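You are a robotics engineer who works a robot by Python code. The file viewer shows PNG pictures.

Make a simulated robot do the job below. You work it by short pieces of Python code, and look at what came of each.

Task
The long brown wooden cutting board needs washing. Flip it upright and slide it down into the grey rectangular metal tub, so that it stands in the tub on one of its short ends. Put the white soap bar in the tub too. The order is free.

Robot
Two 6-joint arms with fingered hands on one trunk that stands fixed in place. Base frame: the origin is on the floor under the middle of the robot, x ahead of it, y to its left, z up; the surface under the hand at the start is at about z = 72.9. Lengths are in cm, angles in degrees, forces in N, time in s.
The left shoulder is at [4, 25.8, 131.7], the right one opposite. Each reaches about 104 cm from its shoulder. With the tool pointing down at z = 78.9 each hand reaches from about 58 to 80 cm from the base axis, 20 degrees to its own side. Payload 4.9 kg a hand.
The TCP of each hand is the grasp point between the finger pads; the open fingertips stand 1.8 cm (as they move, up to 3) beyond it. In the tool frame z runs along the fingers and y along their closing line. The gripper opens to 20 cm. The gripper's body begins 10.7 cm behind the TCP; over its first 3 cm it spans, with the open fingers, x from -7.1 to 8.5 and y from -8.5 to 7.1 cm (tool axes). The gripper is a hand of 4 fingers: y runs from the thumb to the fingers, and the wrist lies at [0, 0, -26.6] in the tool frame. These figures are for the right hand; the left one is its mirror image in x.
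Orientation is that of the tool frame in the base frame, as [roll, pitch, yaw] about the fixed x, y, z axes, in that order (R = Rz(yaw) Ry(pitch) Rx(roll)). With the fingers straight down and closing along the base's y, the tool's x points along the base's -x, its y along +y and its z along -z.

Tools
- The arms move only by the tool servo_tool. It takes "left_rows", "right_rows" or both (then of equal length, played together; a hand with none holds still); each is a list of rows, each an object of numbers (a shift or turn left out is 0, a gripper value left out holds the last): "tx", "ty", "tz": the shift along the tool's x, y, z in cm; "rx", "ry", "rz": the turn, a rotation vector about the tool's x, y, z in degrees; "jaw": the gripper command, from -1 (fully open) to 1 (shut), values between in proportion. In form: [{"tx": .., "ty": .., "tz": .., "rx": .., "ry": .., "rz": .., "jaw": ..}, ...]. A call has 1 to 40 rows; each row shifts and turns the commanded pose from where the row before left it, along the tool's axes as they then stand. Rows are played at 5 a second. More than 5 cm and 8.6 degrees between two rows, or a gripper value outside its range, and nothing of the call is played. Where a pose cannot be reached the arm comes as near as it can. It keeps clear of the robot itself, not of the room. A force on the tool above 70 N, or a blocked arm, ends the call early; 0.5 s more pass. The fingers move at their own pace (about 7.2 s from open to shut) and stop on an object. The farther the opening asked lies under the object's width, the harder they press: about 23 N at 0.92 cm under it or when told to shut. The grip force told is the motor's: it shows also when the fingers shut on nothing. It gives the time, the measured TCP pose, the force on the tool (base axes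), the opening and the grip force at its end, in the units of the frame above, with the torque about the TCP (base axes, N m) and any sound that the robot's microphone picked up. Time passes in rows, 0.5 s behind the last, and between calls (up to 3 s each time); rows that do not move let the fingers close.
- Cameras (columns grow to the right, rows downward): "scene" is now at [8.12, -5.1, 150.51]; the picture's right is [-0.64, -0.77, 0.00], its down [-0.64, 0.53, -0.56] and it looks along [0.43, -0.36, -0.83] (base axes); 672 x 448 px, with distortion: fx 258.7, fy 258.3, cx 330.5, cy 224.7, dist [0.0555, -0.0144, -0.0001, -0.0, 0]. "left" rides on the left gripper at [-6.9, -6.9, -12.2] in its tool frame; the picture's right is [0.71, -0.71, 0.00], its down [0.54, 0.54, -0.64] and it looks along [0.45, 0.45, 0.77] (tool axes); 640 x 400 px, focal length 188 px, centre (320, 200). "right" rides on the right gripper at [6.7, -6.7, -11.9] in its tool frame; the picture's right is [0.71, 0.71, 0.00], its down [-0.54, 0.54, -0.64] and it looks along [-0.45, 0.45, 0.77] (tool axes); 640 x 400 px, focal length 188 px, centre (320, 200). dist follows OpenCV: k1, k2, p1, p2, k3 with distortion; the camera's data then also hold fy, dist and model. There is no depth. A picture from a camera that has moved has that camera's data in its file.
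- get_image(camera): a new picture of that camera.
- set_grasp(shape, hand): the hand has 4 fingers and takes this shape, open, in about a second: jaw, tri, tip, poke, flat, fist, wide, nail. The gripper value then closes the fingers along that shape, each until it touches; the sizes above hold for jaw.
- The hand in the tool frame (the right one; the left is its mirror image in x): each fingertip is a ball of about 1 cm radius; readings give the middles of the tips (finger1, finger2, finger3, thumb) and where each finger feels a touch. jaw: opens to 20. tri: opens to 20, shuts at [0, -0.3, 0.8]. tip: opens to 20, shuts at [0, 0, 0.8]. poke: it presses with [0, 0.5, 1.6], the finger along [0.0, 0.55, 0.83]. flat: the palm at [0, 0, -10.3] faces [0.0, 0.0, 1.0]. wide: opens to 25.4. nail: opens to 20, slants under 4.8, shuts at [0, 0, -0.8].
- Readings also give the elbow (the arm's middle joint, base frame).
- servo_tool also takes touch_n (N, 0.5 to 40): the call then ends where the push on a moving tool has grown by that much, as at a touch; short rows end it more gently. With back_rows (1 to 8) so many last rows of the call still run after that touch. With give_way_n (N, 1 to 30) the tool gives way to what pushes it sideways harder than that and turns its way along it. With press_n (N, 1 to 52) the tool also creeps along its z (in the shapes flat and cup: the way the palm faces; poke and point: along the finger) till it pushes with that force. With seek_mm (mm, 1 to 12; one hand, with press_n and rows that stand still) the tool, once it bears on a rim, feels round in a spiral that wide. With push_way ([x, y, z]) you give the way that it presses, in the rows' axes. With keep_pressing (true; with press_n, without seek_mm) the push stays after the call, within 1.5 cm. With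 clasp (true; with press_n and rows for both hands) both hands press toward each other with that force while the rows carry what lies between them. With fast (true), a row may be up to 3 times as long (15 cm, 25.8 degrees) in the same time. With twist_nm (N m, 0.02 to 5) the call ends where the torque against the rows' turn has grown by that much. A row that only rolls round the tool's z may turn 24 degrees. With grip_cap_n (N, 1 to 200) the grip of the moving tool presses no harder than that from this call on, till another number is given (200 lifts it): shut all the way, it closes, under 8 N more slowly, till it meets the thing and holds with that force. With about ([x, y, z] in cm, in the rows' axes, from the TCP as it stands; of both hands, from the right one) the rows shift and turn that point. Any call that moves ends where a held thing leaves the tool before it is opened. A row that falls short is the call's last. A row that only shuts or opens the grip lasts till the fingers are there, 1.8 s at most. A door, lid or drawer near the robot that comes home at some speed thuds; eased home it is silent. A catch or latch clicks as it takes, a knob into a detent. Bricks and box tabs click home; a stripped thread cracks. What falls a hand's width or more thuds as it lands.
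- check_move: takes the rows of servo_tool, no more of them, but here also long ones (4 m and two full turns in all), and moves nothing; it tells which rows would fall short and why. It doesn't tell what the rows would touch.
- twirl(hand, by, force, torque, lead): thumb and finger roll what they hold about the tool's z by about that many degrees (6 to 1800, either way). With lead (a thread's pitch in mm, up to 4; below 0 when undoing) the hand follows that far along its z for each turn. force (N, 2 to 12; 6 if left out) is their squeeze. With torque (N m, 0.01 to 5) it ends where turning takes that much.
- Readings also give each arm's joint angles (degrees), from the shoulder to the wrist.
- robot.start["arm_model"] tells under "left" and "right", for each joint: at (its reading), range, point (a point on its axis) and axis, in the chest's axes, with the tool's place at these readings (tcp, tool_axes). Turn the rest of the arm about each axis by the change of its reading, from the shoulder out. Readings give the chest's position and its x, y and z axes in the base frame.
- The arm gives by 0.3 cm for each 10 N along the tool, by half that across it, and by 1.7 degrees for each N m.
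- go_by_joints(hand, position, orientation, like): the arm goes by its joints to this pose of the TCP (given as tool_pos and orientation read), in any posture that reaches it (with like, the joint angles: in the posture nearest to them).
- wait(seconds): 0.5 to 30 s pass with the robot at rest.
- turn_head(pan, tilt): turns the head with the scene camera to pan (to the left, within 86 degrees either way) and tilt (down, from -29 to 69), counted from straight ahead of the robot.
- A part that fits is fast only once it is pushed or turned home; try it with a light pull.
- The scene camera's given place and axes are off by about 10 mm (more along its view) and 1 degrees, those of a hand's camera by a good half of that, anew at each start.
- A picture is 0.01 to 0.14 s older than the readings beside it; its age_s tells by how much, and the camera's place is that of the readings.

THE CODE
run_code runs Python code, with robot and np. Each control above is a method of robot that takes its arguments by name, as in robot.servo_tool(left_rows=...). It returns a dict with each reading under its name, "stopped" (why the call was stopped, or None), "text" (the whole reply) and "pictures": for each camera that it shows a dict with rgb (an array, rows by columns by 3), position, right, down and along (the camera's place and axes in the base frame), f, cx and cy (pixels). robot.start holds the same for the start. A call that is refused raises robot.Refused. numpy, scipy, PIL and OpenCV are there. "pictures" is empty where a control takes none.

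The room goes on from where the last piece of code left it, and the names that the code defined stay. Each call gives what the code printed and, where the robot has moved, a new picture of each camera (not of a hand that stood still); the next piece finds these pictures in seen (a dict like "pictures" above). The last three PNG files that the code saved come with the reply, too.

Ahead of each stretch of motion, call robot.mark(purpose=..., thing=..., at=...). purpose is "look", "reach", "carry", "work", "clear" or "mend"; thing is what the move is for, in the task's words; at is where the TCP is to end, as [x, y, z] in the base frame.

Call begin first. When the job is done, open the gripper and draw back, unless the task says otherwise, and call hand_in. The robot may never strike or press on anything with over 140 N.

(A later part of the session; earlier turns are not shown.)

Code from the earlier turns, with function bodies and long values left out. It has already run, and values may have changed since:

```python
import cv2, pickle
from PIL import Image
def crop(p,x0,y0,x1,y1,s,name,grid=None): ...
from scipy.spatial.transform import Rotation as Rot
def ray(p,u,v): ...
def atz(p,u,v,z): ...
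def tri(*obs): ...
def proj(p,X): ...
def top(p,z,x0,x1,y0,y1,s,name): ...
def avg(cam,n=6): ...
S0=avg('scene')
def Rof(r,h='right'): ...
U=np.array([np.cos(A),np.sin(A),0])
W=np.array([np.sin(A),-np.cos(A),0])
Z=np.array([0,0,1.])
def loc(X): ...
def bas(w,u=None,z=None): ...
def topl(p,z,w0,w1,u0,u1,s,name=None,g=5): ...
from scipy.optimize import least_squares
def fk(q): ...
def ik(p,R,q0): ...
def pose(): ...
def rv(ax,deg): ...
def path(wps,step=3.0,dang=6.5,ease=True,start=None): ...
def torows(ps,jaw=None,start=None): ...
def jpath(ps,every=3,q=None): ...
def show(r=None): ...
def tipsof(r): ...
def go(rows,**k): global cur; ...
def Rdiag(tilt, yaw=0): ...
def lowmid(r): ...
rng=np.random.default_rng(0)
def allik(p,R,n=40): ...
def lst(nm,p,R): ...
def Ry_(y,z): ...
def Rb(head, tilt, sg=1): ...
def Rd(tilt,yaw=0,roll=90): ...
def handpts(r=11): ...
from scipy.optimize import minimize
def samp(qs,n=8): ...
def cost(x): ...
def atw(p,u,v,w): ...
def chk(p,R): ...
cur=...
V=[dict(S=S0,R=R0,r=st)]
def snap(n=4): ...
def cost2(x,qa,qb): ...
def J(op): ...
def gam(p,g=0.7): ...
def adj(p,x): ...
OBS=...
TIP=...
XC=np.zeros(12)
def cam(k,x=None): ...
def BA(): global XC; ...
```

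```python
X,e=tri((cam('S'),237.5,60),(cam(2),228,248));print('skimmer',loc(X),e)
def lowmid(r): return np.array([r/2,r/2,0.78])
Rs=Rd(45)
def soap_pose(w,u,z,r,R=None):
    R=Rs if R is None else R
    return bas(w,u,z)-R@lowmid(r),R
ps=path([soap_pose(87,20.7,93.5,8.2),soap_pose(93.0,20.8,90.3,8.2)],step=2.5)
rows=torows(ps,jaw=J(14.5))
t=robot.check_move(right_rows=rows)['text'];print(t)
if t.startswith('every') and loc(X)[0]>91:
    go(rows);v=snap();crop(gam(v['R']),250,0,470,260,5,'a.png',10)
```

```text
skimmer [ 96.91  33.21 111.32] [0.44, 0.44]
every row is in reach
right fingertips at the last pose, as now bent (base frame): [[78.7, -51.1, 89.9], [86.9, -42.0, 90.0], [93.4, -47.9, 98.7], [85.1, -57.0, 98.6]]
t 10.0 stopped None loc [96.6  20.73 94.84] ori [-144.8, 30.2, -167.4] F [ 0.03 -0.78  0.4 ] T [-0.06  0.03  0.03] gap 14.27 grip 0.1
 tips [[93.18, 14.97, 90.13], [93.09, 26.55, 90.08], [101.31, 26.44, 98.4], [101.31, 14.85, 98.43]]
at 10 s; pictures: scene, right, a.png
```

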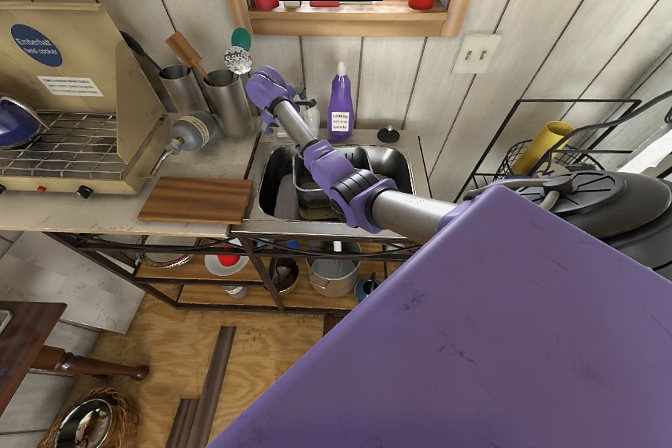

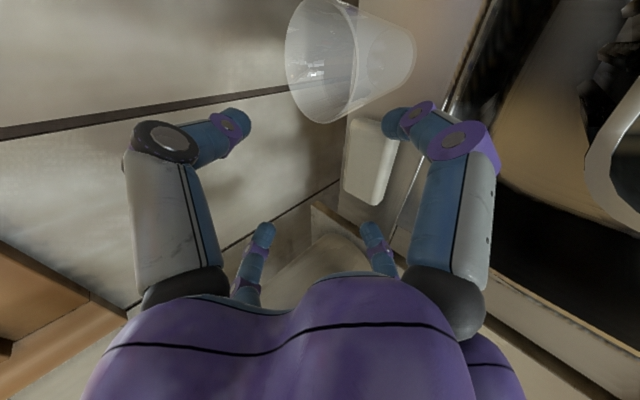

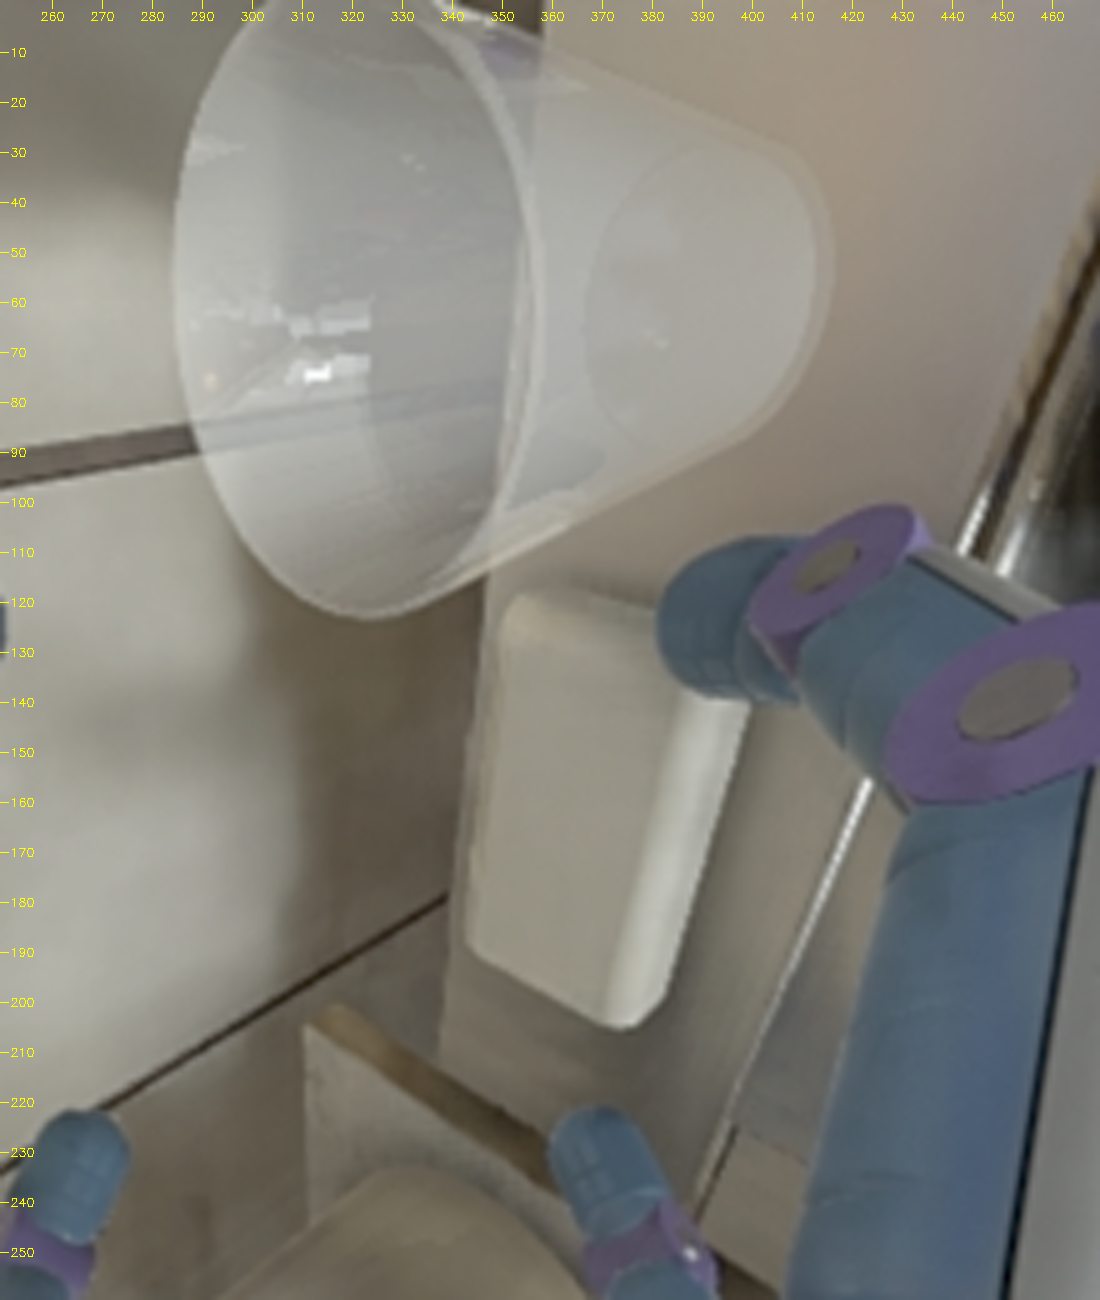

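```python
OBS['cfar'][3]=(310,204.5);OBS['ledge'][3]=(396,224.5);OBS['soap_fl'][3]=(343,189);OBS['cupbot'][3]=(389.3,61)
TIP+=[('R',3,1,368.2,229.7,1),('R',3,2,266.3,230.7,1),('R',3,0,395.5,124,1.5)]
BA()
Image.fromarray(np.vstack([np.hstack([topl(cam(k),z,88,106,8,30,22,g=2) for k in ('S',2,3)]) for z in (88.4,86.5)])).save('a.png')
```

```text
[-0.67 -0.99  0.32 -0.28  0.3   0.89  0.09  0.18 -1.76  0.13  0.73  0.53] 0.615839281022615
cfar [105.9   32.44  87.42] [0.49 0.1  0.32] [[0.4, 0.2], [-0.6, 0.0], [0.3, 0.3], [-0.1, 0.1]]
ledge [91.47 27.78 86.14] [0.2  0.11 0.22] [[-0.1, -0.3], [0.3, -0.0], [0.3, -0.1], [-0.2, -0.0]]
fstrip [55.2  28.47 86.46] [0.1  0.2  0.17] [[0.1, 0.1], [-0.0, -0.0]]
cuptop [96.1  11.42 95.05] [0.24 0.18 0.26] [[-0.3, 0.6], [0.2, -0.0], [-0.2, -0.1]]
cupbot [96.21 11.57 86.6 ] [0.15 0.11 0.28] [[0.2, -0.1], [-0.4, 0.2], [0.1, -0.1], [0.1, 0.1]]
l1 [93.39  4.24 97.66] [0.4  0.18 0.36] [[-0.1, -0.1], [0.0, -0.1]]
l2 [93.23 -1.94 97.56] [0.39 0.21 0.39] [[0.2, 0.3], [-0.0, 0.2]]
l3 [93.21  4.16 90.1 ] [0.41 0.2  0.44] [[0.1, 0.1], [-0.0, 0.1]]
b_fr_bot [69.06 29.53 87.8 ] [0.08 0.16 0.18] [[-0.1, -0.3], [-0.1, 0.1], [0.1, -0.1], [0.0, 0.3]]
b_nr_bot [52.58 29.81 87.84] [0.1  0.22 0.17] [[-0.6, -0.4], [0.2, 0.1]]
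b_fl_top [69.67 58.86 89.17] [0.25 0.27 0.2 ] [[-0.0, -0.1], [0.1, -0.0]]
cnear [49.09 33.67 87.69] [0.12 0.23 0.16] [[0.3, 0.3], [-0.2, -0.0]]
groove [107.92  14.51 114.17] [0.45 0.32 0.09] [[0.2, -0.0], [0.0, 0.1]]
soap_fl [98.58 24.92 88.13] [0.33 0.08 0.29] [[-0.2, 0.1], [-0.3, -0.1], [0.5, -0.4], [-0.3, 0.3]]
[ 0.7  0.3 -0.   0.2 -0.2  1.1  0.7  0.2  0.4 -0.8  0.6  0.5 -0.2  0.1  0.5  0.5 -0.7 -0.6  0.4 -0.9  0.7 -0.1  0.4 -0.1 -0.8 -0.1 -0.2 -0.1  0.   2.  -0.4
 -0.2  0.6 -1.3 -1.4 -0.9 -1.8 -0.7]
at 10 s; pictures: a.png
```

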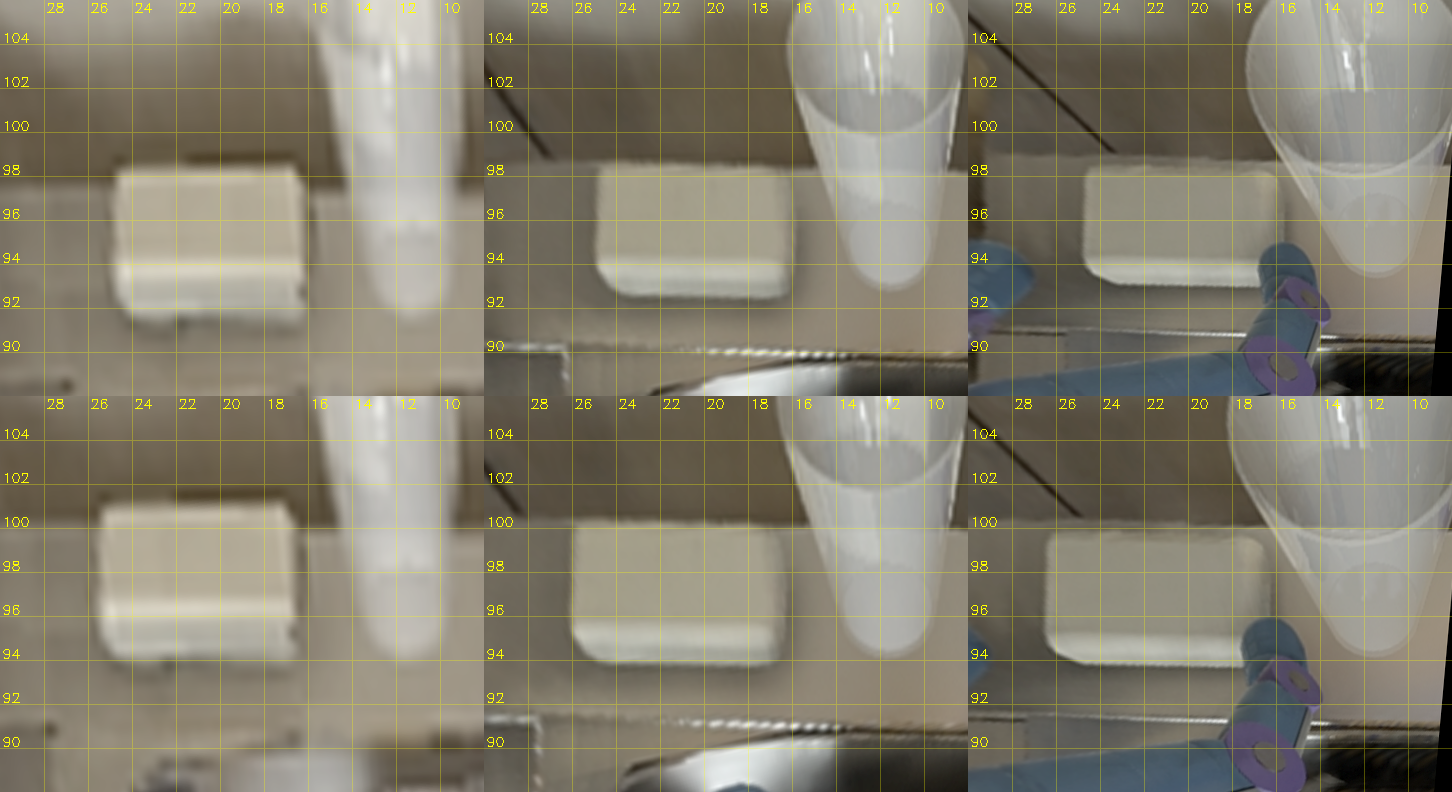

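```python
ps=path([soap_pose(95.3,20.72,88.0,8.2),soap_pose(95.7,20.72,87.0,8.2)],step=0.5)
go(torows(ps),touch_n=2.5);print(cur['text'])
```

```text
t 12.7 stopped stopped in row 11 (right hand): the force on the tool changed by as much as was asked; the commanded pose now lies on the row's line, as far along as the tool got loc [98.83 20.76 92.43] ori [-144.8, 30.2, -167.4] F [ 0.26 -0.44  0.3 ] T [0.   0.03 0.03] gap 14.46 grip 0.0
 tips [[95.41, 15.0, 87.72], [95.32, 26.59, 87.67], [103.54, 26.47, 95.99], [103.55, 14.88, 96.02]]
time: 12.7
left_tool_pos: [44.34, 40.54, 117.25]
left_orientation: [-180.0, 0.0, -179.9]
left_wrist_force: [-0.3, 0.2, 0.2]
left_torque: [0.01, -0.01, -0.01]
left_finger_gap: 19.95
left_grasp_force: 0.0
left_shape: jaw
left_fingertips: [[-11.04, -0.02, 0.86], [-0.02, 10.97, 0.81], [11.07, -0.01, 0.82], [0.0, -10.99, 0.81]]
left_joint angles: [-3.4, 134.7, 0.0, 119.2, -72.9, 78.9, -90.1]
left_elbow: [8.87, 52.26, 157.65]
right_tool_pos: [87.34, -50.7, 92.43]
right_orientation: [-144.8, 30.2, -167.4]
right_wrist_force: [-0.1, -0.5, 0.3]
right_torque: [0.02, 0.02, 0.03]
right_finger_gap: 14.46
right_grasp_force: 0.0
right_shape: jaw
right_fingertips: [[8.14, -0.04, 0.9], [0.05, 8.25, 0.88], [-8.17, -0.07, 0.83], [-0.02, -8.31, 0.8]]
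right_touch: [[8.49, 0.67, 1.93], -, -, -]
right_joint angles: [49.5, 10.6, 0.0, 45.7, -1.7, -69.9, -74.5]
right_elbow: [34.19, -32.6, 110.47]
right joints allow a turn about the tool's z of: [240.0, -90.0]
chest position: [0.02, 0.0, 131.78]
chest axes: [[1.0, 0.0, 0.0], [0.0, 1.0, 0.0], [0.0, 0.0, 1.0]]
head pan, tilt: [-39.8, 55.8]
stopped in row 11 (right hand): the force on the tool changed by as much as was asked; the commanded pose now lies on the row's line, as far along as the tool got
at 13 s; pictures: scene, right
```

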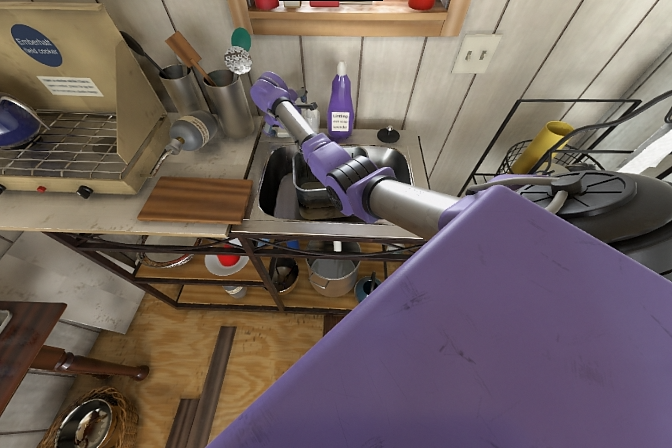

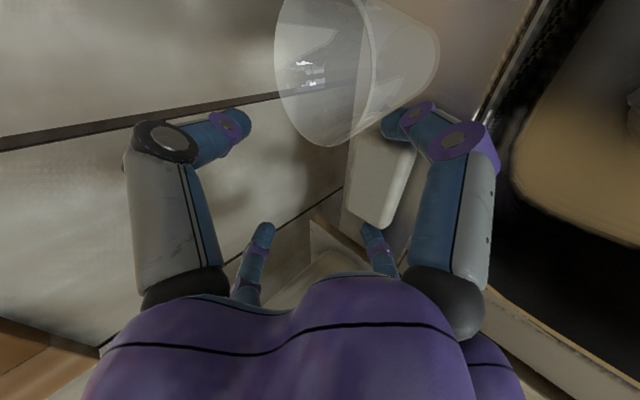

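```python
def touch():
    print([l for l in cur['text'].split('\n') if 'touch' in l or 'sound' in l or 'heard' in l or 'right_fingertips' in l])
p,R=pose()
ps=[(p-Z*d,R) for d in (0.05,0.2,0.35,0.4,0.4,0.4,0.4)]
go(torows(ps,jaw=[J(x) for x in (13.8,13.1,12.5,12.0,11.6,11.6,11.6)]),grip_cap_n=12);touch()
v=snap();crop(gam(v['R']),250,0,470,260,5,'a.png',10)
```

```text
t 15.2 stopped None loc [99.01 20.8  91.9 ] ori [-144.8, 30.3, -167.4] F [0.82 0.74 0.3 ] T [0.05 0.02 0.01] gap 11.91 grip 0.1
 tips [[96.03, 15.65, 87.81], [95.97, 26.11, 87.84], [102.99, 25.53, 94.76], [102.95, 15.99, 94.73]]
['right_fingertips: [[7.18, -0.14, 0.76], [-0.17, 7.3, 0.72], [-6.76, -0.05, 0.81], [-0.01, -6.79, 0.79]]', 'right_touch: [[6.61, 0.24, 0.91], [0.38, 6.65, 0.81], -, -]']
at 15 s; pictures: scene, right, a.png
```

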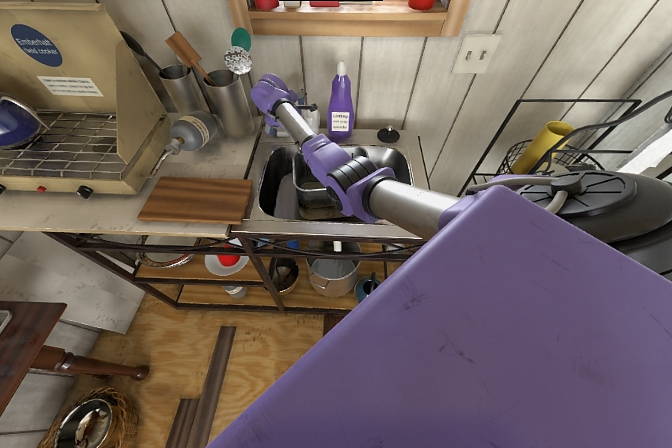

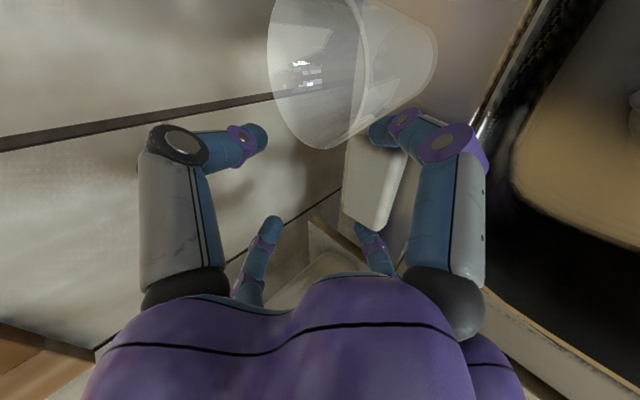

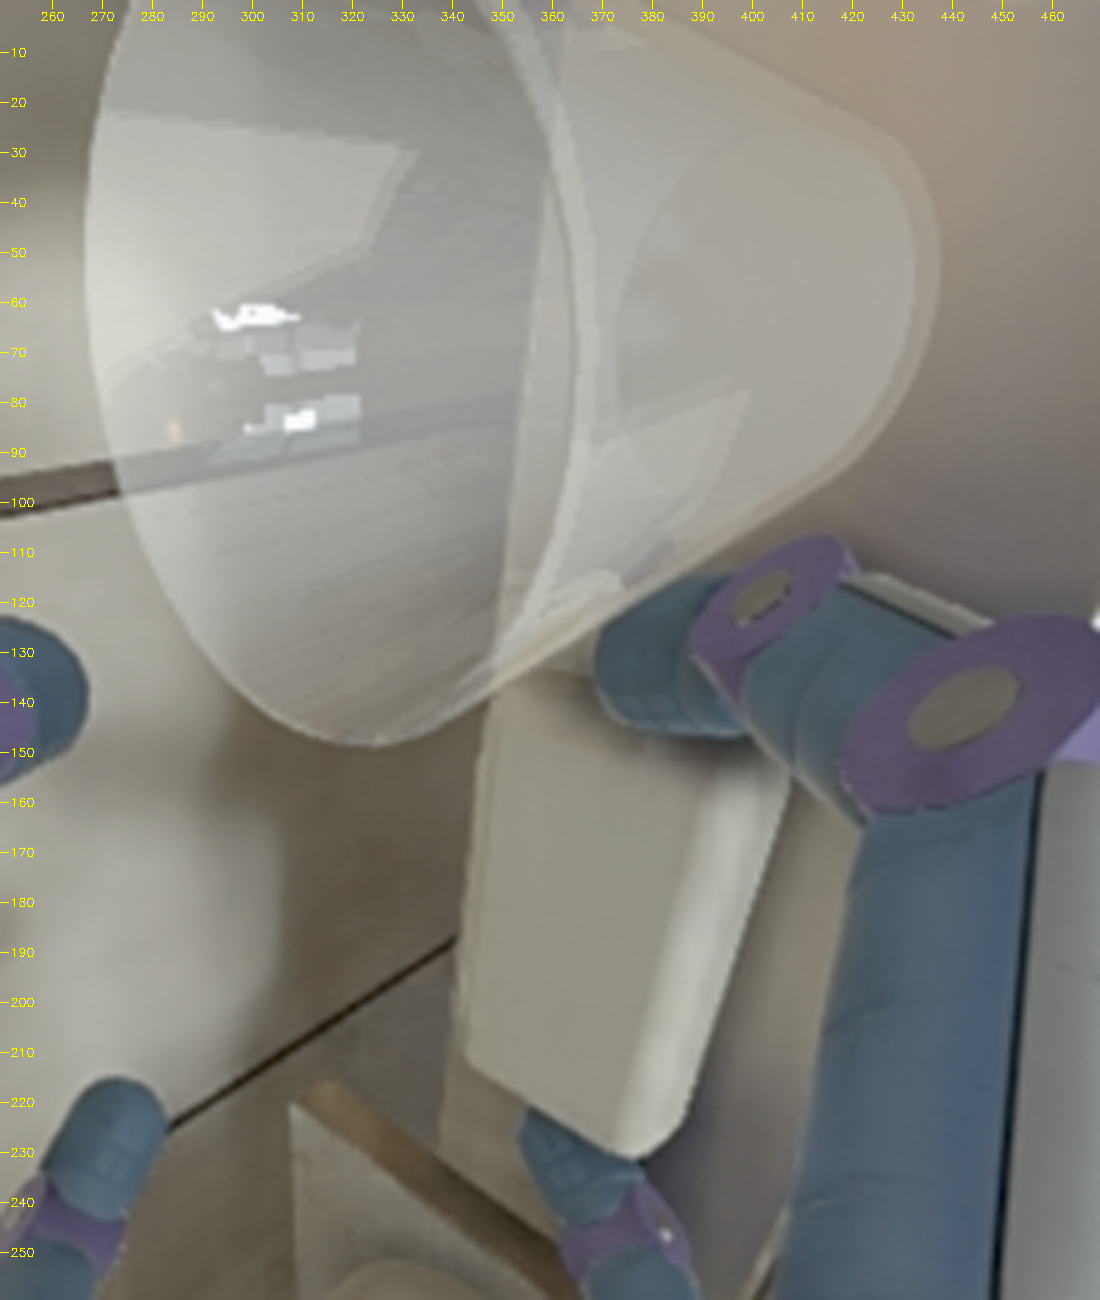

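```python
robot.mark(purpose='carry',thing='white soap bar',at=[float(x) for x in bas(76.5,5,77)])
p,R=pose()
ps=path([(p+Z*1.2-W*0.4,R),(p+Z*3.5-W*2.5,R)],step=1.0)
go(torows(ps));touch()
v=snap();crop(gam(v['R']),250,0,470,260,5,'a.png',10)
Image.fromarray(np.vstack([np.hstack([topl(cam(k),z,60,92,-14,22,14,g=2) for k in ('S',0,2)]) for z in (88.7,73.2)])).save('b.png')
```

```text
t 17.2 stopped None loc [96.48 20.71 95.4 ] ori [-144.8, 30.2, -167.4] F [-0.3  -0.41 -0.6 ] T [ 0.   -0.05  0.  ] gap 11.8 grip 0.1
 tips [[93.6, 15.54, 91.36], [93.63, 25.9, 91.33], [100.47, 25.44, 98.25], [100.43, 15.9, 98.23]]
['right_fingertips: [[7.12, -0.22, 0.81], [-0.18, 7.13, 0.86], [-6.76, -0.05, 0.81], [-0.01, -6.79, 0.79]]', 'right_touch: [[6.65, 0.31, 0.81], [0.25, 6.55, 0.75], -, -]']
at 17 s; pictures: scene, right, a.png, b.png
```

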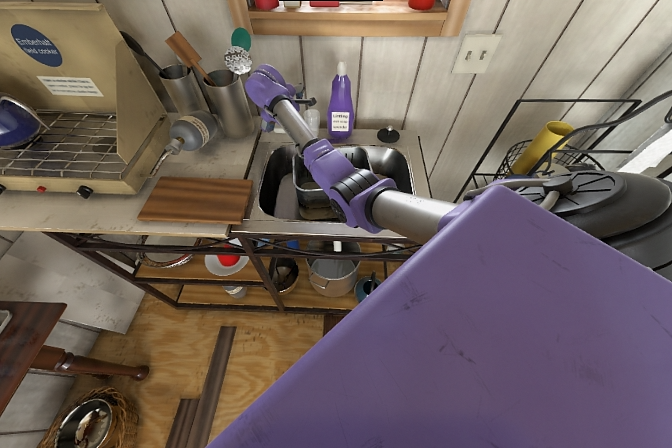

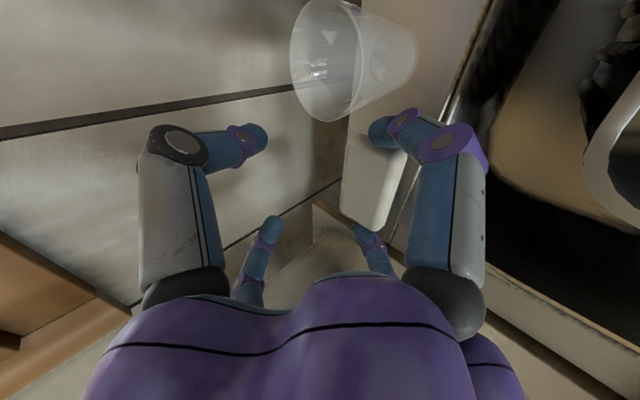

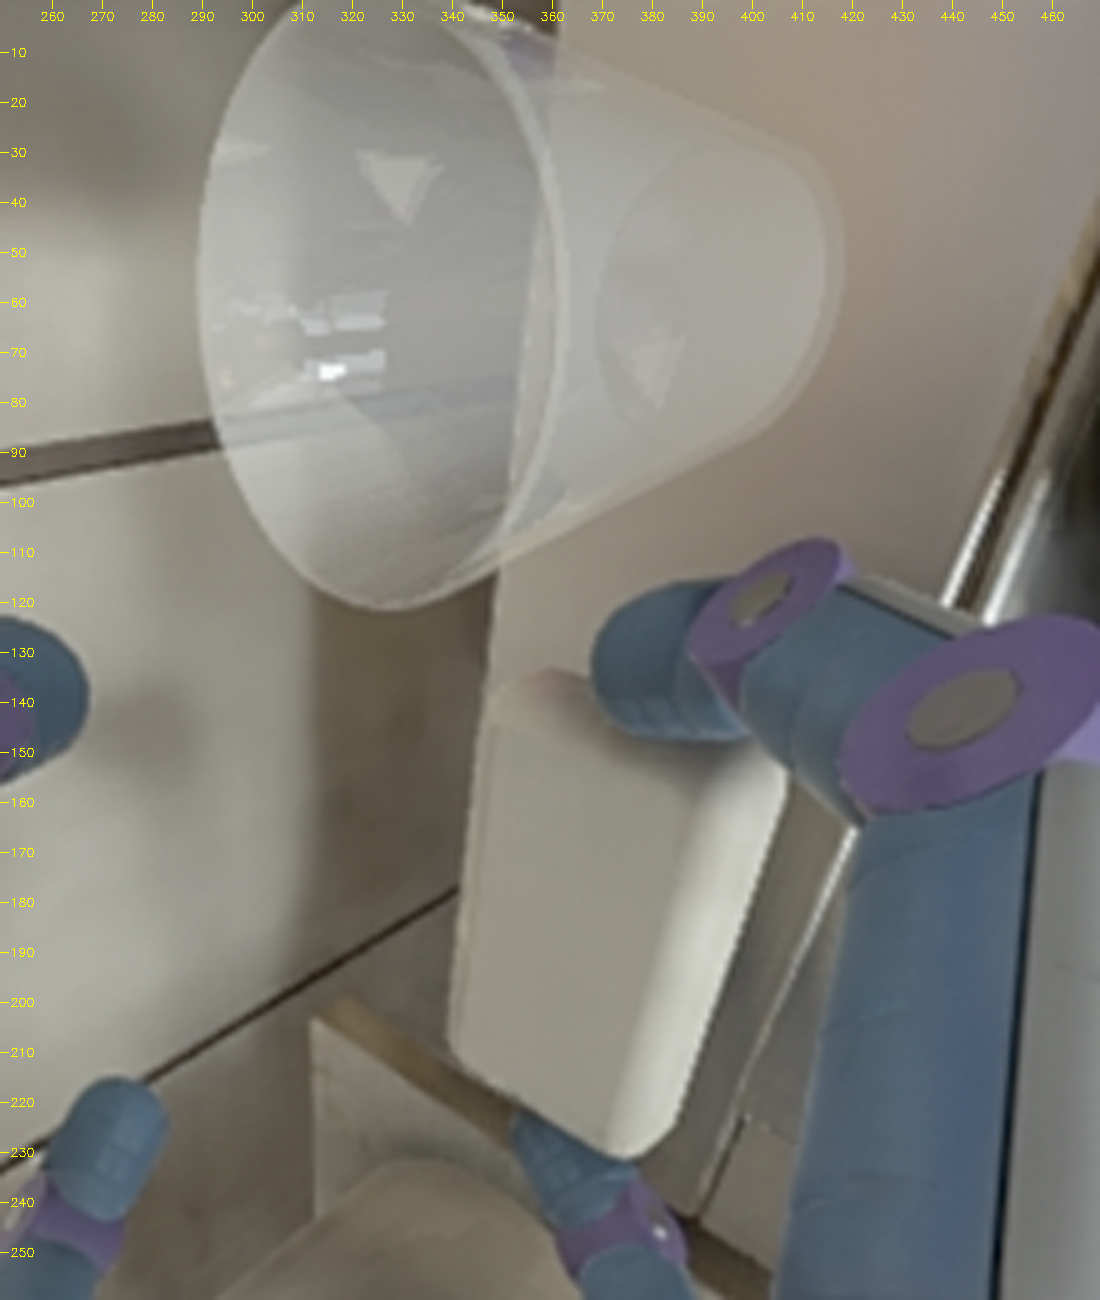

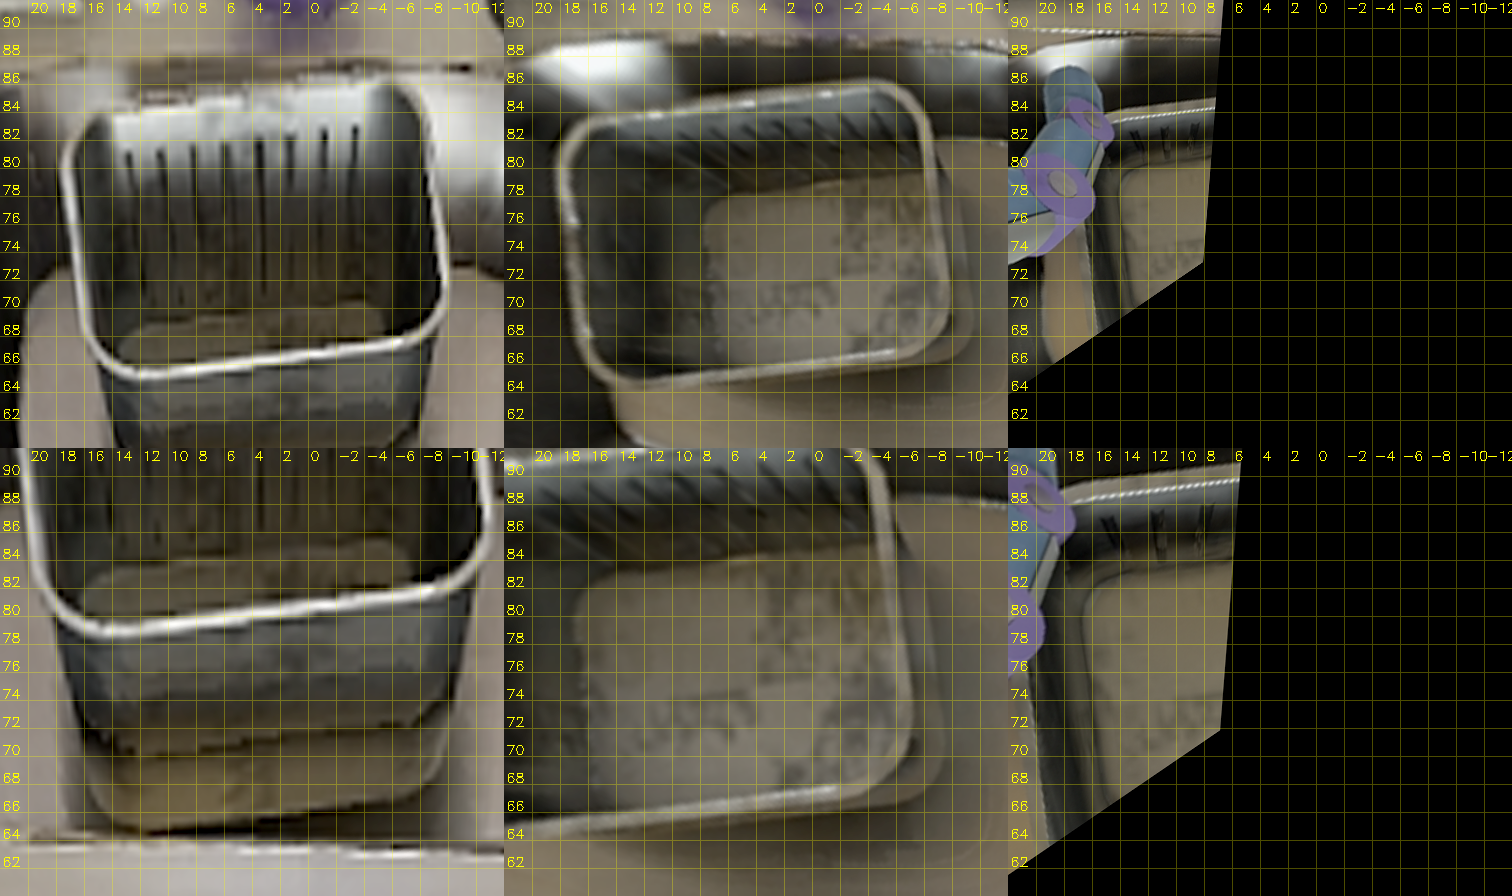

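```python
from scipy.ndimage import map_coordinates, gaussian_filter
def rrect(a,b,r,n=25):
    pts=[]
    for k,(sx,sy) in enumerate([(1,1),(-1,1),(-1,-1),(1,-1)]):
        for t in np.linspace(0,90,6)+90*k: pts.append([sx*(a-r)+r*np.cos(np.radians(t)),sy*(b-r)+r*np.sin(np.radians(t))])
    pts=np.array(pts+[pts[0]]);s=np.r_[0,np.cumsum(np.linalg.norm(np.diff(pts,axis=0),axis=1))];t=np.linspace(0,s[-1],200)
    return np.stack([np.interp(t,s,pts[:,0]),np.interp(t,s,pts[:,1])],1)
def rim(x):
    w,u,z,yaw,a,b,r=x;q=rrect(a,b,r);q=np.c_[q,np.zeros(len(q))]@rv(Z,yaw).T
    return bas(q+[w,u,z])
G={}
for k in ('S',0):
    g=cam(k)['rgb'].mean(2);G[k]=gaussian_filter(g,.8)-gaussian_filter(g,2.5);G[k]=np.tanh(G[k]/20)
def c_(x): return -sum(map_coordinates(G[k],proj(cam(k),rim(x)).T[::-1],order=1).mean() for k in G)
s=minimize(c_,[75.3,4.3,89.5,6.3,9.5,13,3.8],method='Powell');TUB=s.x;print(s.fun,TUB)
def over(p,X,x0,y0,x1,y1,sc):
    c=cv2.resize(np.ascontiguousarray(gam(p)[y0:y1,x0:x1]),None,fx=sc,fy=sc,interpolation=cv2.INTER_CUBIC)
    X=np.atleast_2d(X);X=X[(X-p['position'])@p['along']>1]
    for a,b in proj(p,X): cv2.circle(c,(int((a-x0+.5)*sc),int((b-y0+.5)*sc)),1,(255,0,0),-1)
    return c
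Image.fromarray(np.hstack([over(cam('S'),rim(TUB),280,110,400,230,5),over(cam(0),rim(TUB),260,92,390,212,5),over(cam(2),rim(TUB),420,0,640,300,2)])).save('a.png')
TR=rv(Z,TUB[3]);TW=TR@W;TU=TR@U;TC=bas(TUB[0],TUB[1],0)
def tub(a,b,z): return TC+TW*a+TU*b+Z*z
def intub(X): return (np.asarray(X)-TC)@np.stack([TW,TU,Z],1)
def spheres(r=7.2):
    S=[]
    for d in ([1,0],[0,1],[-1,0],[0,-1]):
        d=np.array(d);ch=[np.r_[d*5.5,-11,1.3],np.r_[d*9.5,-6.1,1.45],np.r_[d*(r+1.4),-1.7,1.2],np.r_[d*r,.8,1.1]]
        for a,b in zip(ch,ch[1:]): S+=[a+(b-a)*t for t in np.linspace(0,1,4)]
    for t in np.radians(np.arange(0,360,20)):
        for z,rr in ((-11.3,6),(-13,6),(-15.5,6),(-19,4),(-23,5),(-27,6)): S.append([rr*np.cos(t),rr*np.sin(t),z,1])
    S+=[[7.5,-7.5,-14.2,2.0],[7.3,-7.3,-12.5,1.5]]
    return np.array(S)
def tubclear(p,R,S):
    X=intub(S[:,:3]@R.T+p);zt=TUB[2];tp=np.clip((zt-X[:,2])/16,0,1)*0.6
    q=np.abs(X[:,:2])-[TUB[4]-TUB[6],TUB[5]-TUB[6]]
    d=np.linalg.norm(np.maximum(q,0),axis=1)+np.minimum(q.max(1),0)-TUB[6]+tp
    return (np.hypot(d,np.maximum(X[:,2]-zt,0))-0.4-S[:,3]).min()
SP=spheres()
for z in (98,94,90,86,82,79,77):
    out=[]
    for tilt in (0,5,10,15,20,25,30):
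        R=Rd(tilt,TUB[3]);aa=np.arange(-2,4,.1);c=[tubclear(tub(a,1.5,z),R,SP) for a in aa];a=aa[np.argmax(c)]
        q,e=ik(tub(a,1.5,z),R,[22,25,0,90,64,-125,-60])
        out.append(f'{tilt}: a{a:.1f} c{max(c):.1f} q6 {q[5]:.0f}{"!" if e>.05 else ""}')
    print(z,' | '.join(out))
```

```text
-1.5252829508256864 [74.92  3.69 89.45  6.93  9.26 12.84  3.6 ]
98 0: a0.0 c7.3 q6 -164! | 5: a0.8 c7.3 q6 -164! | 10: a1.5 c7.5 q6 -154 | 15: a2.6 c7.5 q6 -144 | 20: a1.8 c7.2 q6 -138 | 25: a2.2 c6.9 q6 -131 | 30: a2.8 c6.7 q6 -124
94 0: a0.0 c4.1 q6 -162 | 5: a0.3 c4.1 q6 -152 | 10: a0.7 c4.3 q6 -144 | 15: a1.1 c4.4 q6 -137 | 20: a1.7 c4.6 q6 -130 | 25: a2.4 c4.7 q6 -123 | 30: a2.8 c4.4 q6 -117
90 0: a0.0 c2.2 q6 -149 | 5: a0.3 c2.2 q6 -142 | 10: a0.5 c2.1 q6 -135 | 15: a0.8 c2.0 q6 -129 | 20: a1.1 c1.9 q6 -123 | 25: a1.6 c1.8 q6 -117 | 30: a2.2 c1.7 q6 -110
86 0: a0.0 c1.2 q6 -139 | 5: a0.5 c1.1 q6 -133 | 10: a0.9 c1.0 q6 -127 | 15: a1.4 c0.8 q6 -121 | 20: a1.8 c0.7 q6 -115 | 25: a2.0 c0.7 q6 -109 | 30: a2.2 c0.7 q6 -103
82 0: a0.0 c0.6 q6 -131 | 5: a0.6 c0.6 q6 -125 | 10: a1.1 c0.7 q6 -119 | 15: a1.4 c0.6 q6 -114 | 20: a1.8 c0.5 q6 -108 | 25: a2.4 c0.1 q6 -102 | 30: a3.1 c-0.4 q6 -96
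79 0: a0.0 c0.5 q6 -125 | 5: a0.6 c0.5 q6 -119 | 10: a1.1 c0.6 q6 -114 | 15: a1.6 c0.4 q6 -108 | 20: a2.2 c-0.0 q6 -103 | 25: a2.8 c-0.3 q6 -97 | 30: a2.9 c-1.0 q6 -91
77 0: a0.0 c0.5 q6 -121 | 5: a0.6 c0.4 q6 -116 | 10: a1.1 c0.5 q6 -110 | 15: a1.7 c0.1 q6 -105 | 20: a2.6 c-0.5 q6 -99 | 25: a3.3 c-0.9 q6 -93 | 30: a3.0 c-1.2 q6 -87
at 17 s; pictures: a.png
```

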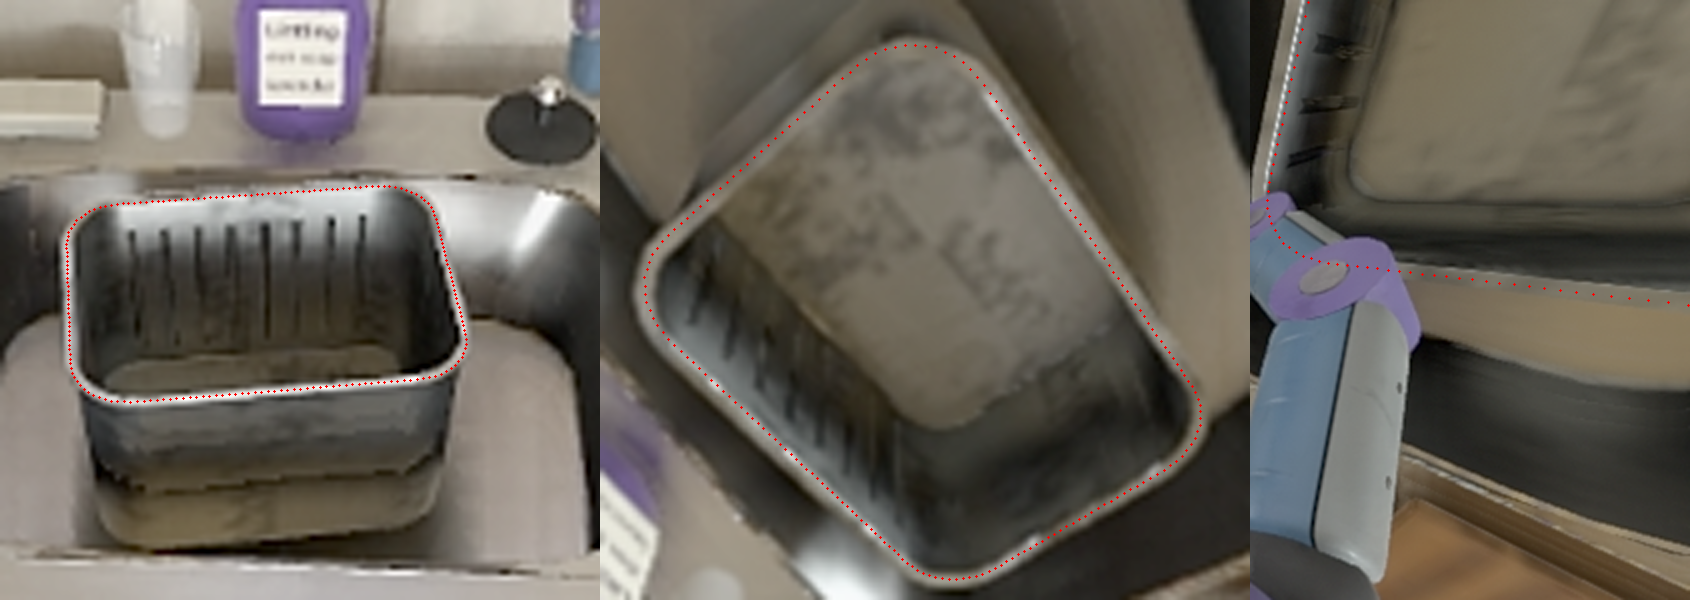

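```python
best=min([minimize(c_,np.array([75.3,4.2,89.4,6.3,9.5,13,3.8])+rng.normal(0,.2,7),method='L-BFGS-B',options=dict(eps=1e-2)) for _ in range(12)],key=lambda s:s.fun)
print(best.fun,best.x)
if best.fun<s.fun: TUB=best.x
TR=rv(Z,TUB[3]);TW=TR@W;TU=TR@U;TC=bas(TUB[0],TUB[1],0)
yw=TUB[3]
ps=path([(bas(90,20.5,100.5),Rd(43,0)),(bas(82,15,100.5),Rd(32,3)),(tub(2.0,2.5,96),Rd(20,yw)),(tub(0.9,1.5,90),Rd(14,yw))],step=2.3,dang=4)
jpath(ps,3)
print(min(tubclear(p,R,SP) for p,R in ps))
def cylclear(p,R,S,w,u,r,zt):
    X=loc(S[:,:3]@R.T+p);return (np.hypot(np.maximum(np.hypot(X[:,0]-w,X[:,1]-u)-r,0),np.maximum(X[:,2]-zt,0))-S[:,3]).min()
cc=min(cylclear(p,R,SP,96.1,11.5,2.8,95.1) for p,R in ps);cb=min(cylclear(p,R,SP,96,1.2,5,112) for p,R in ps);print(cc,cb)
rows=torows(ps);t=robot.check_move(right_rows=rows)['text'];print(t)
if t.startswith('every') and cc>.8 and cb>1:
    go(rows);touch();v=snap()
    Image.fromarray(over(cam(len(V)-1),rim(TUB),0,0,640,400,2)).save('a.png')
    Image.fromarray(over(adj(v['S'],XC[:6]),rim(TUB),240,90,440,250,5)).save('b.png')
```

```text
-1.5248205568408864 [74.91  3.66 89.48  6.95  9.26 12.81  3.57]
0 [95.89 20.71 96.09] [ 44.  10.   0.  60.   4. -81. -73.] 0.0 elbow [ 45.  -3. 108.]
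3 [ 91.26  20.57 100.23] [ 41.   9.   0.  74.  10. -95. -70.] 0.0 elbow [ 44.  -3. 106.]
6 [ 85.65  18.39 100.5 ] [  35.   10.    0.   86.   22. -111.  -66.] 0.0 elbow [ 42.  -5. 104.]
9 [ 80.87  13.6  100.32] [  30.   16.    0.   96.   43. -127.  -57.] 0.0 elbow [ 43. -10. 102.]
12 [77.44  7.78 97.58] [  23.   27.    0.  103.   64. -135.  -49.] 0.0 elbow [ 43. -18. 102.]
15 [75.85  5.49 92.62] [  19.   30.    0.  101.   70. -133.  -49.] 0.0 elbow [ 43. -21. 102.]
17 [75.63  5.29 90.  ] [  18.   29.    0.   98.   69. -130.  -52.] 0.0 elbow [ 42. -21. 102.]
1.8783708801791974
1.3634606503148547 6.072793763104666
every row is in reach
right fingertips at the last pose, as now bent (base frame): [[53.1, -48.3, 88.1], [59.0, -39.8, 88.1], [66.5, -45.5, 90.4], [61.0, -53.4, 90.5]]
t 21.3 stopped None loc [75.66  5.3  90.2 ] ori [-170.1, 9.8, -169.2] F [-0.76 -0.95 -0.7 ] T [ 0.03 -0.02  0.01] gap 11.79 grip 0.0
 tips [[71.87, -0.39, 88.32], [70.6, 9.89, 88.23], [79.92, 10.6, 90.57], [81.06, 1.13, 90.59]]
['right_fingertips: [[7.04, -0.29, 0.75], [-0.26, 7.06, 0.84], [-6.76, -0.05, 0.81], [-0.01, -6.79, 0.79]]', 'right_touch: [[6.59, 0.23, 0.84], [0.22, 6.57, 0.83], -, -]']
at 21 s; pictures: scene, right, a.png, b.png
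```

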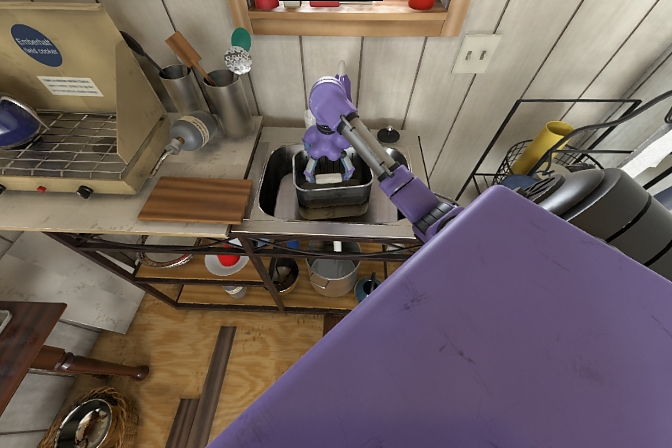

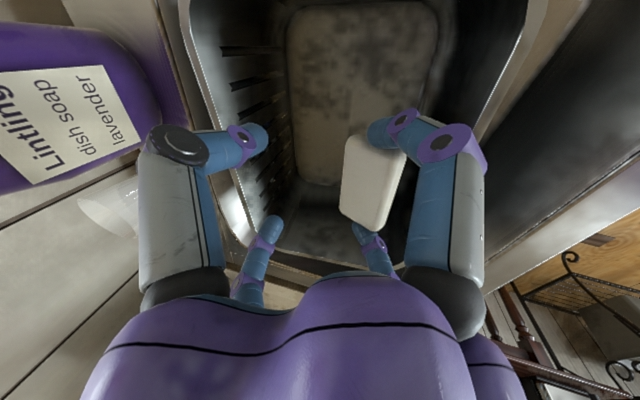

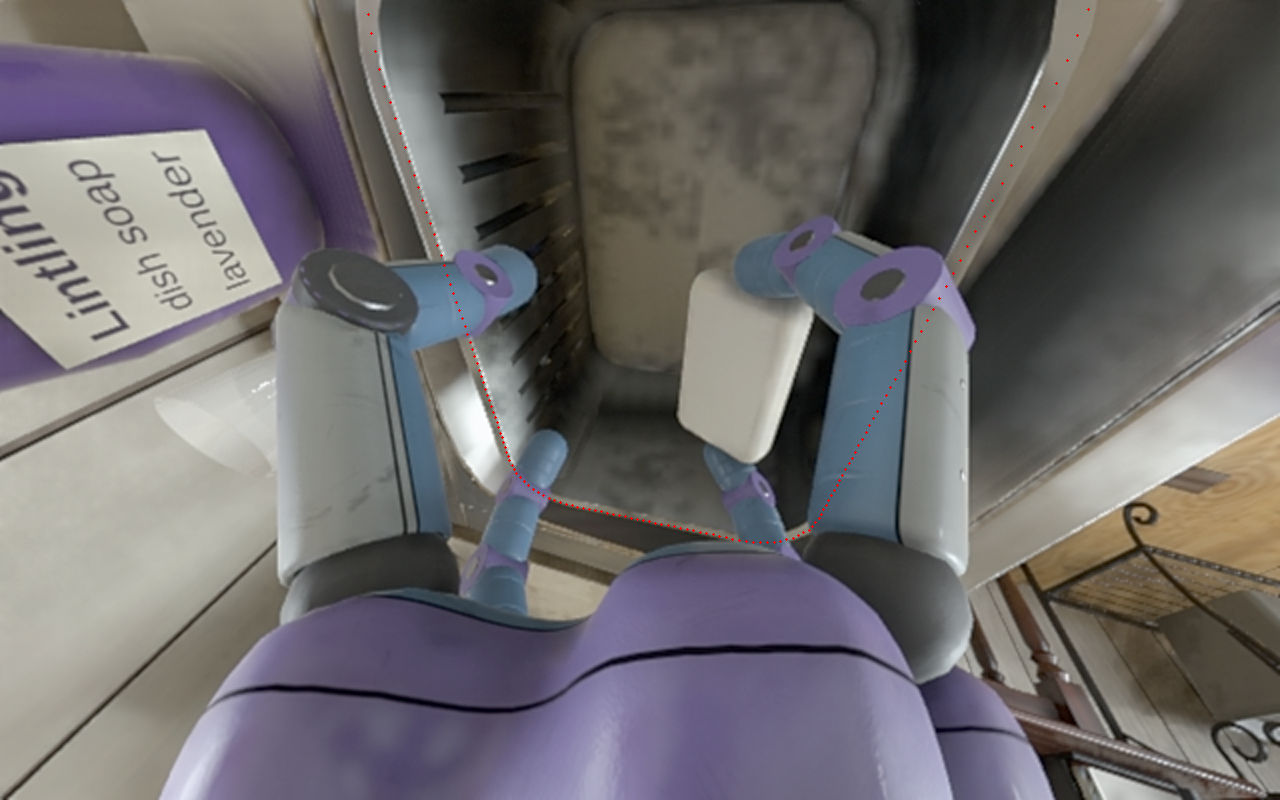

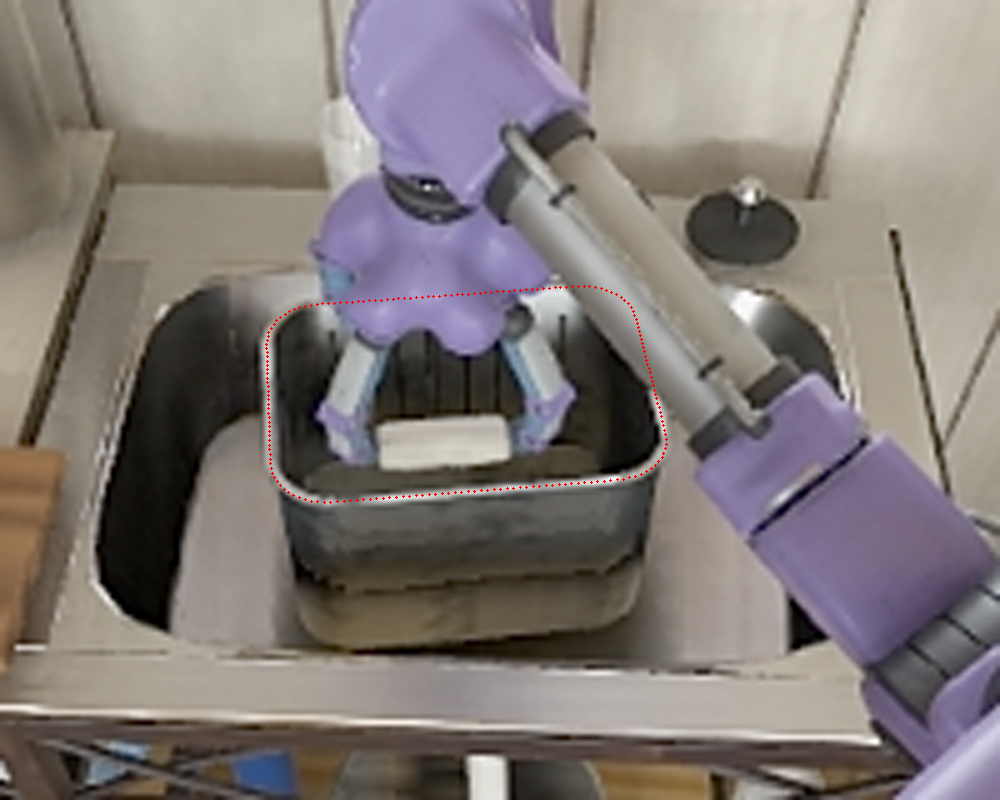

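```python
k=len(V)-1
print('floor',[intub(atz(cam(k),u/2,v_/2,73.3)).round(1).tolist() for u,v_ in [(575,100),(590,320),(872,80),(845,210),(720,4),(650,370)]])
print('rim in',[intub(atz(cam(k),u/2,v_/2,89.5)).round(1).tolist() for u,v_ in [(385,70),(445,240),(1045,55),(955,240)]])
ps=path([(tub(1.25,1.7,84),Rd(11,yw)),(tub(1.25,1.8,79),Rd(10,yw))],step=1.2,dang=3)
ps+=[(tub(1.25,1.8,z),Rd(10,yw)) for z in np.arange(78.7,76.5,-.3)]
go(torows(ps,jaw=J(11.2)),touch_n=2.5);touch();print(intub(pose()[0]))
```

```text
floor [[8.9, -8.2, 73.3], [9.2, 7.8, 73.3], [-8.7, -9.2, 73.3], [-9.5, -2.6, 73.3], [0.1, -12.3, 73.3], [3.4, 12.5, 73.3]]
rim in [[9.0, -9.3, 89.5], [8.8, -4.2, 89.5], [-8.7, -9.5, 89.5], [-8.9, -5.4, 89.5]]
t 27.6 stopped stopped in row 18 (right hand): the force on the tool changed by as much as was asked; the commanded pose now lies on the row's line, as far along as the tool got loc [75.89  5.53 77.68] ori [-172.8, 6.8, -169.5] F [ 0.22 -1.14  0.6 ] T [0.09 0.05 0.02] gap 11.44 grip 0.1
 tips [[72.21, -0.14, 76.12], [70.81, 10.06, 76.07], [80.03, 10.64, 77.65], [81.18, 1.47, 77.73]]
['right_fingertips: [[6.88, -0.44, 0.81], [-0.31, 6.94, 0.79], [-6.52, -0.07, 0.82], [0.0, -6.62, 0.79]]', 'right_touch: [[6.37, 0.09, 0.83], [0.07, 6.5, 0.7], -, -]']
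[ 1.19  1.71 77.68]
at 28 s; pictures: scene, right
```

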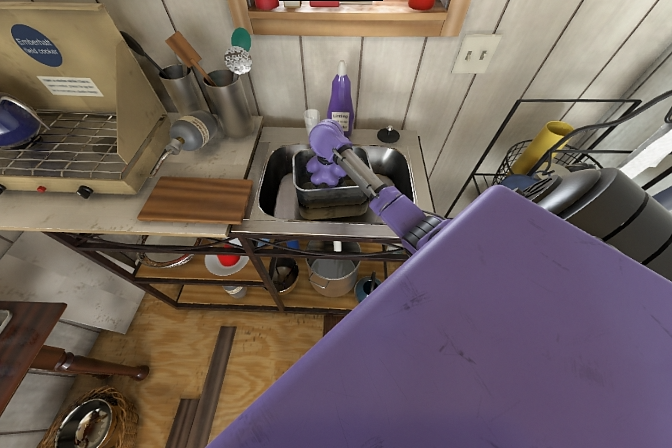

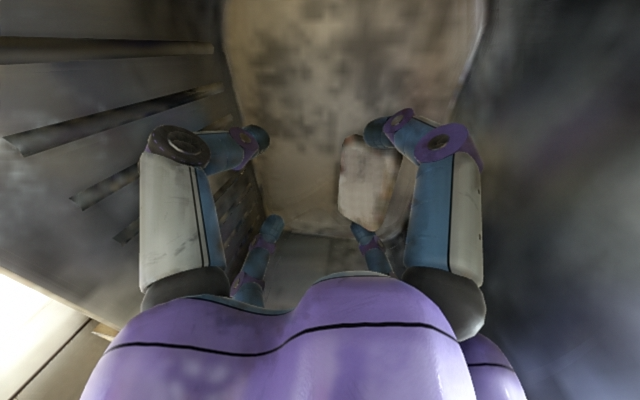

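```python
p,R=pose()
up=[(p,R)]*4+path([(tub(1.2,1.7,84),Rd(11,yw)),(tub(0.8,1.7,91),Rd(14,yw))],step=2,dang=3)
robot.mark(purpose='clear',thing='white soap bar',at=[float(x) for x in up[-1][0]])
go(torows(up,jaw=J(14)));touch();v=snap()
crop(gam(v['R']),160,0,560,290,3,'a.png',20)
Image.fromarray(np.hstack([topl(cam(k),89.2,45,78,22,66,12,g=2) for k in ('S',1,2)])).save('b.png')
```

```text
t 31.8 stopped None loc [75.33  5.45 91.17] ori [-169.7, 9.9, -169.1] F [-0.23 -0.34 -1.1 ] T [ 0.03 -0.04  0.02] gap 13.58 grip 0.0
 tips [[70.99, -0.38, 89.07], [69.59, 9.9, 89.09], [80.25, 11.67, 91.7], [81.64, 0.47, 91.86]]
['right_fingertips: [[7.52, 0.1, 0.81], [0.27, 7.52, 0.73], [-7.9, -0.02, 0.86], [0.05, -8.03, 0.74]]', 'right_touch: [[6.98, 0.53, 0.8], [0.66, 7.05, 0.83], -, -]']
at 32 s; pictures: scene, right, a.png, b.png
```

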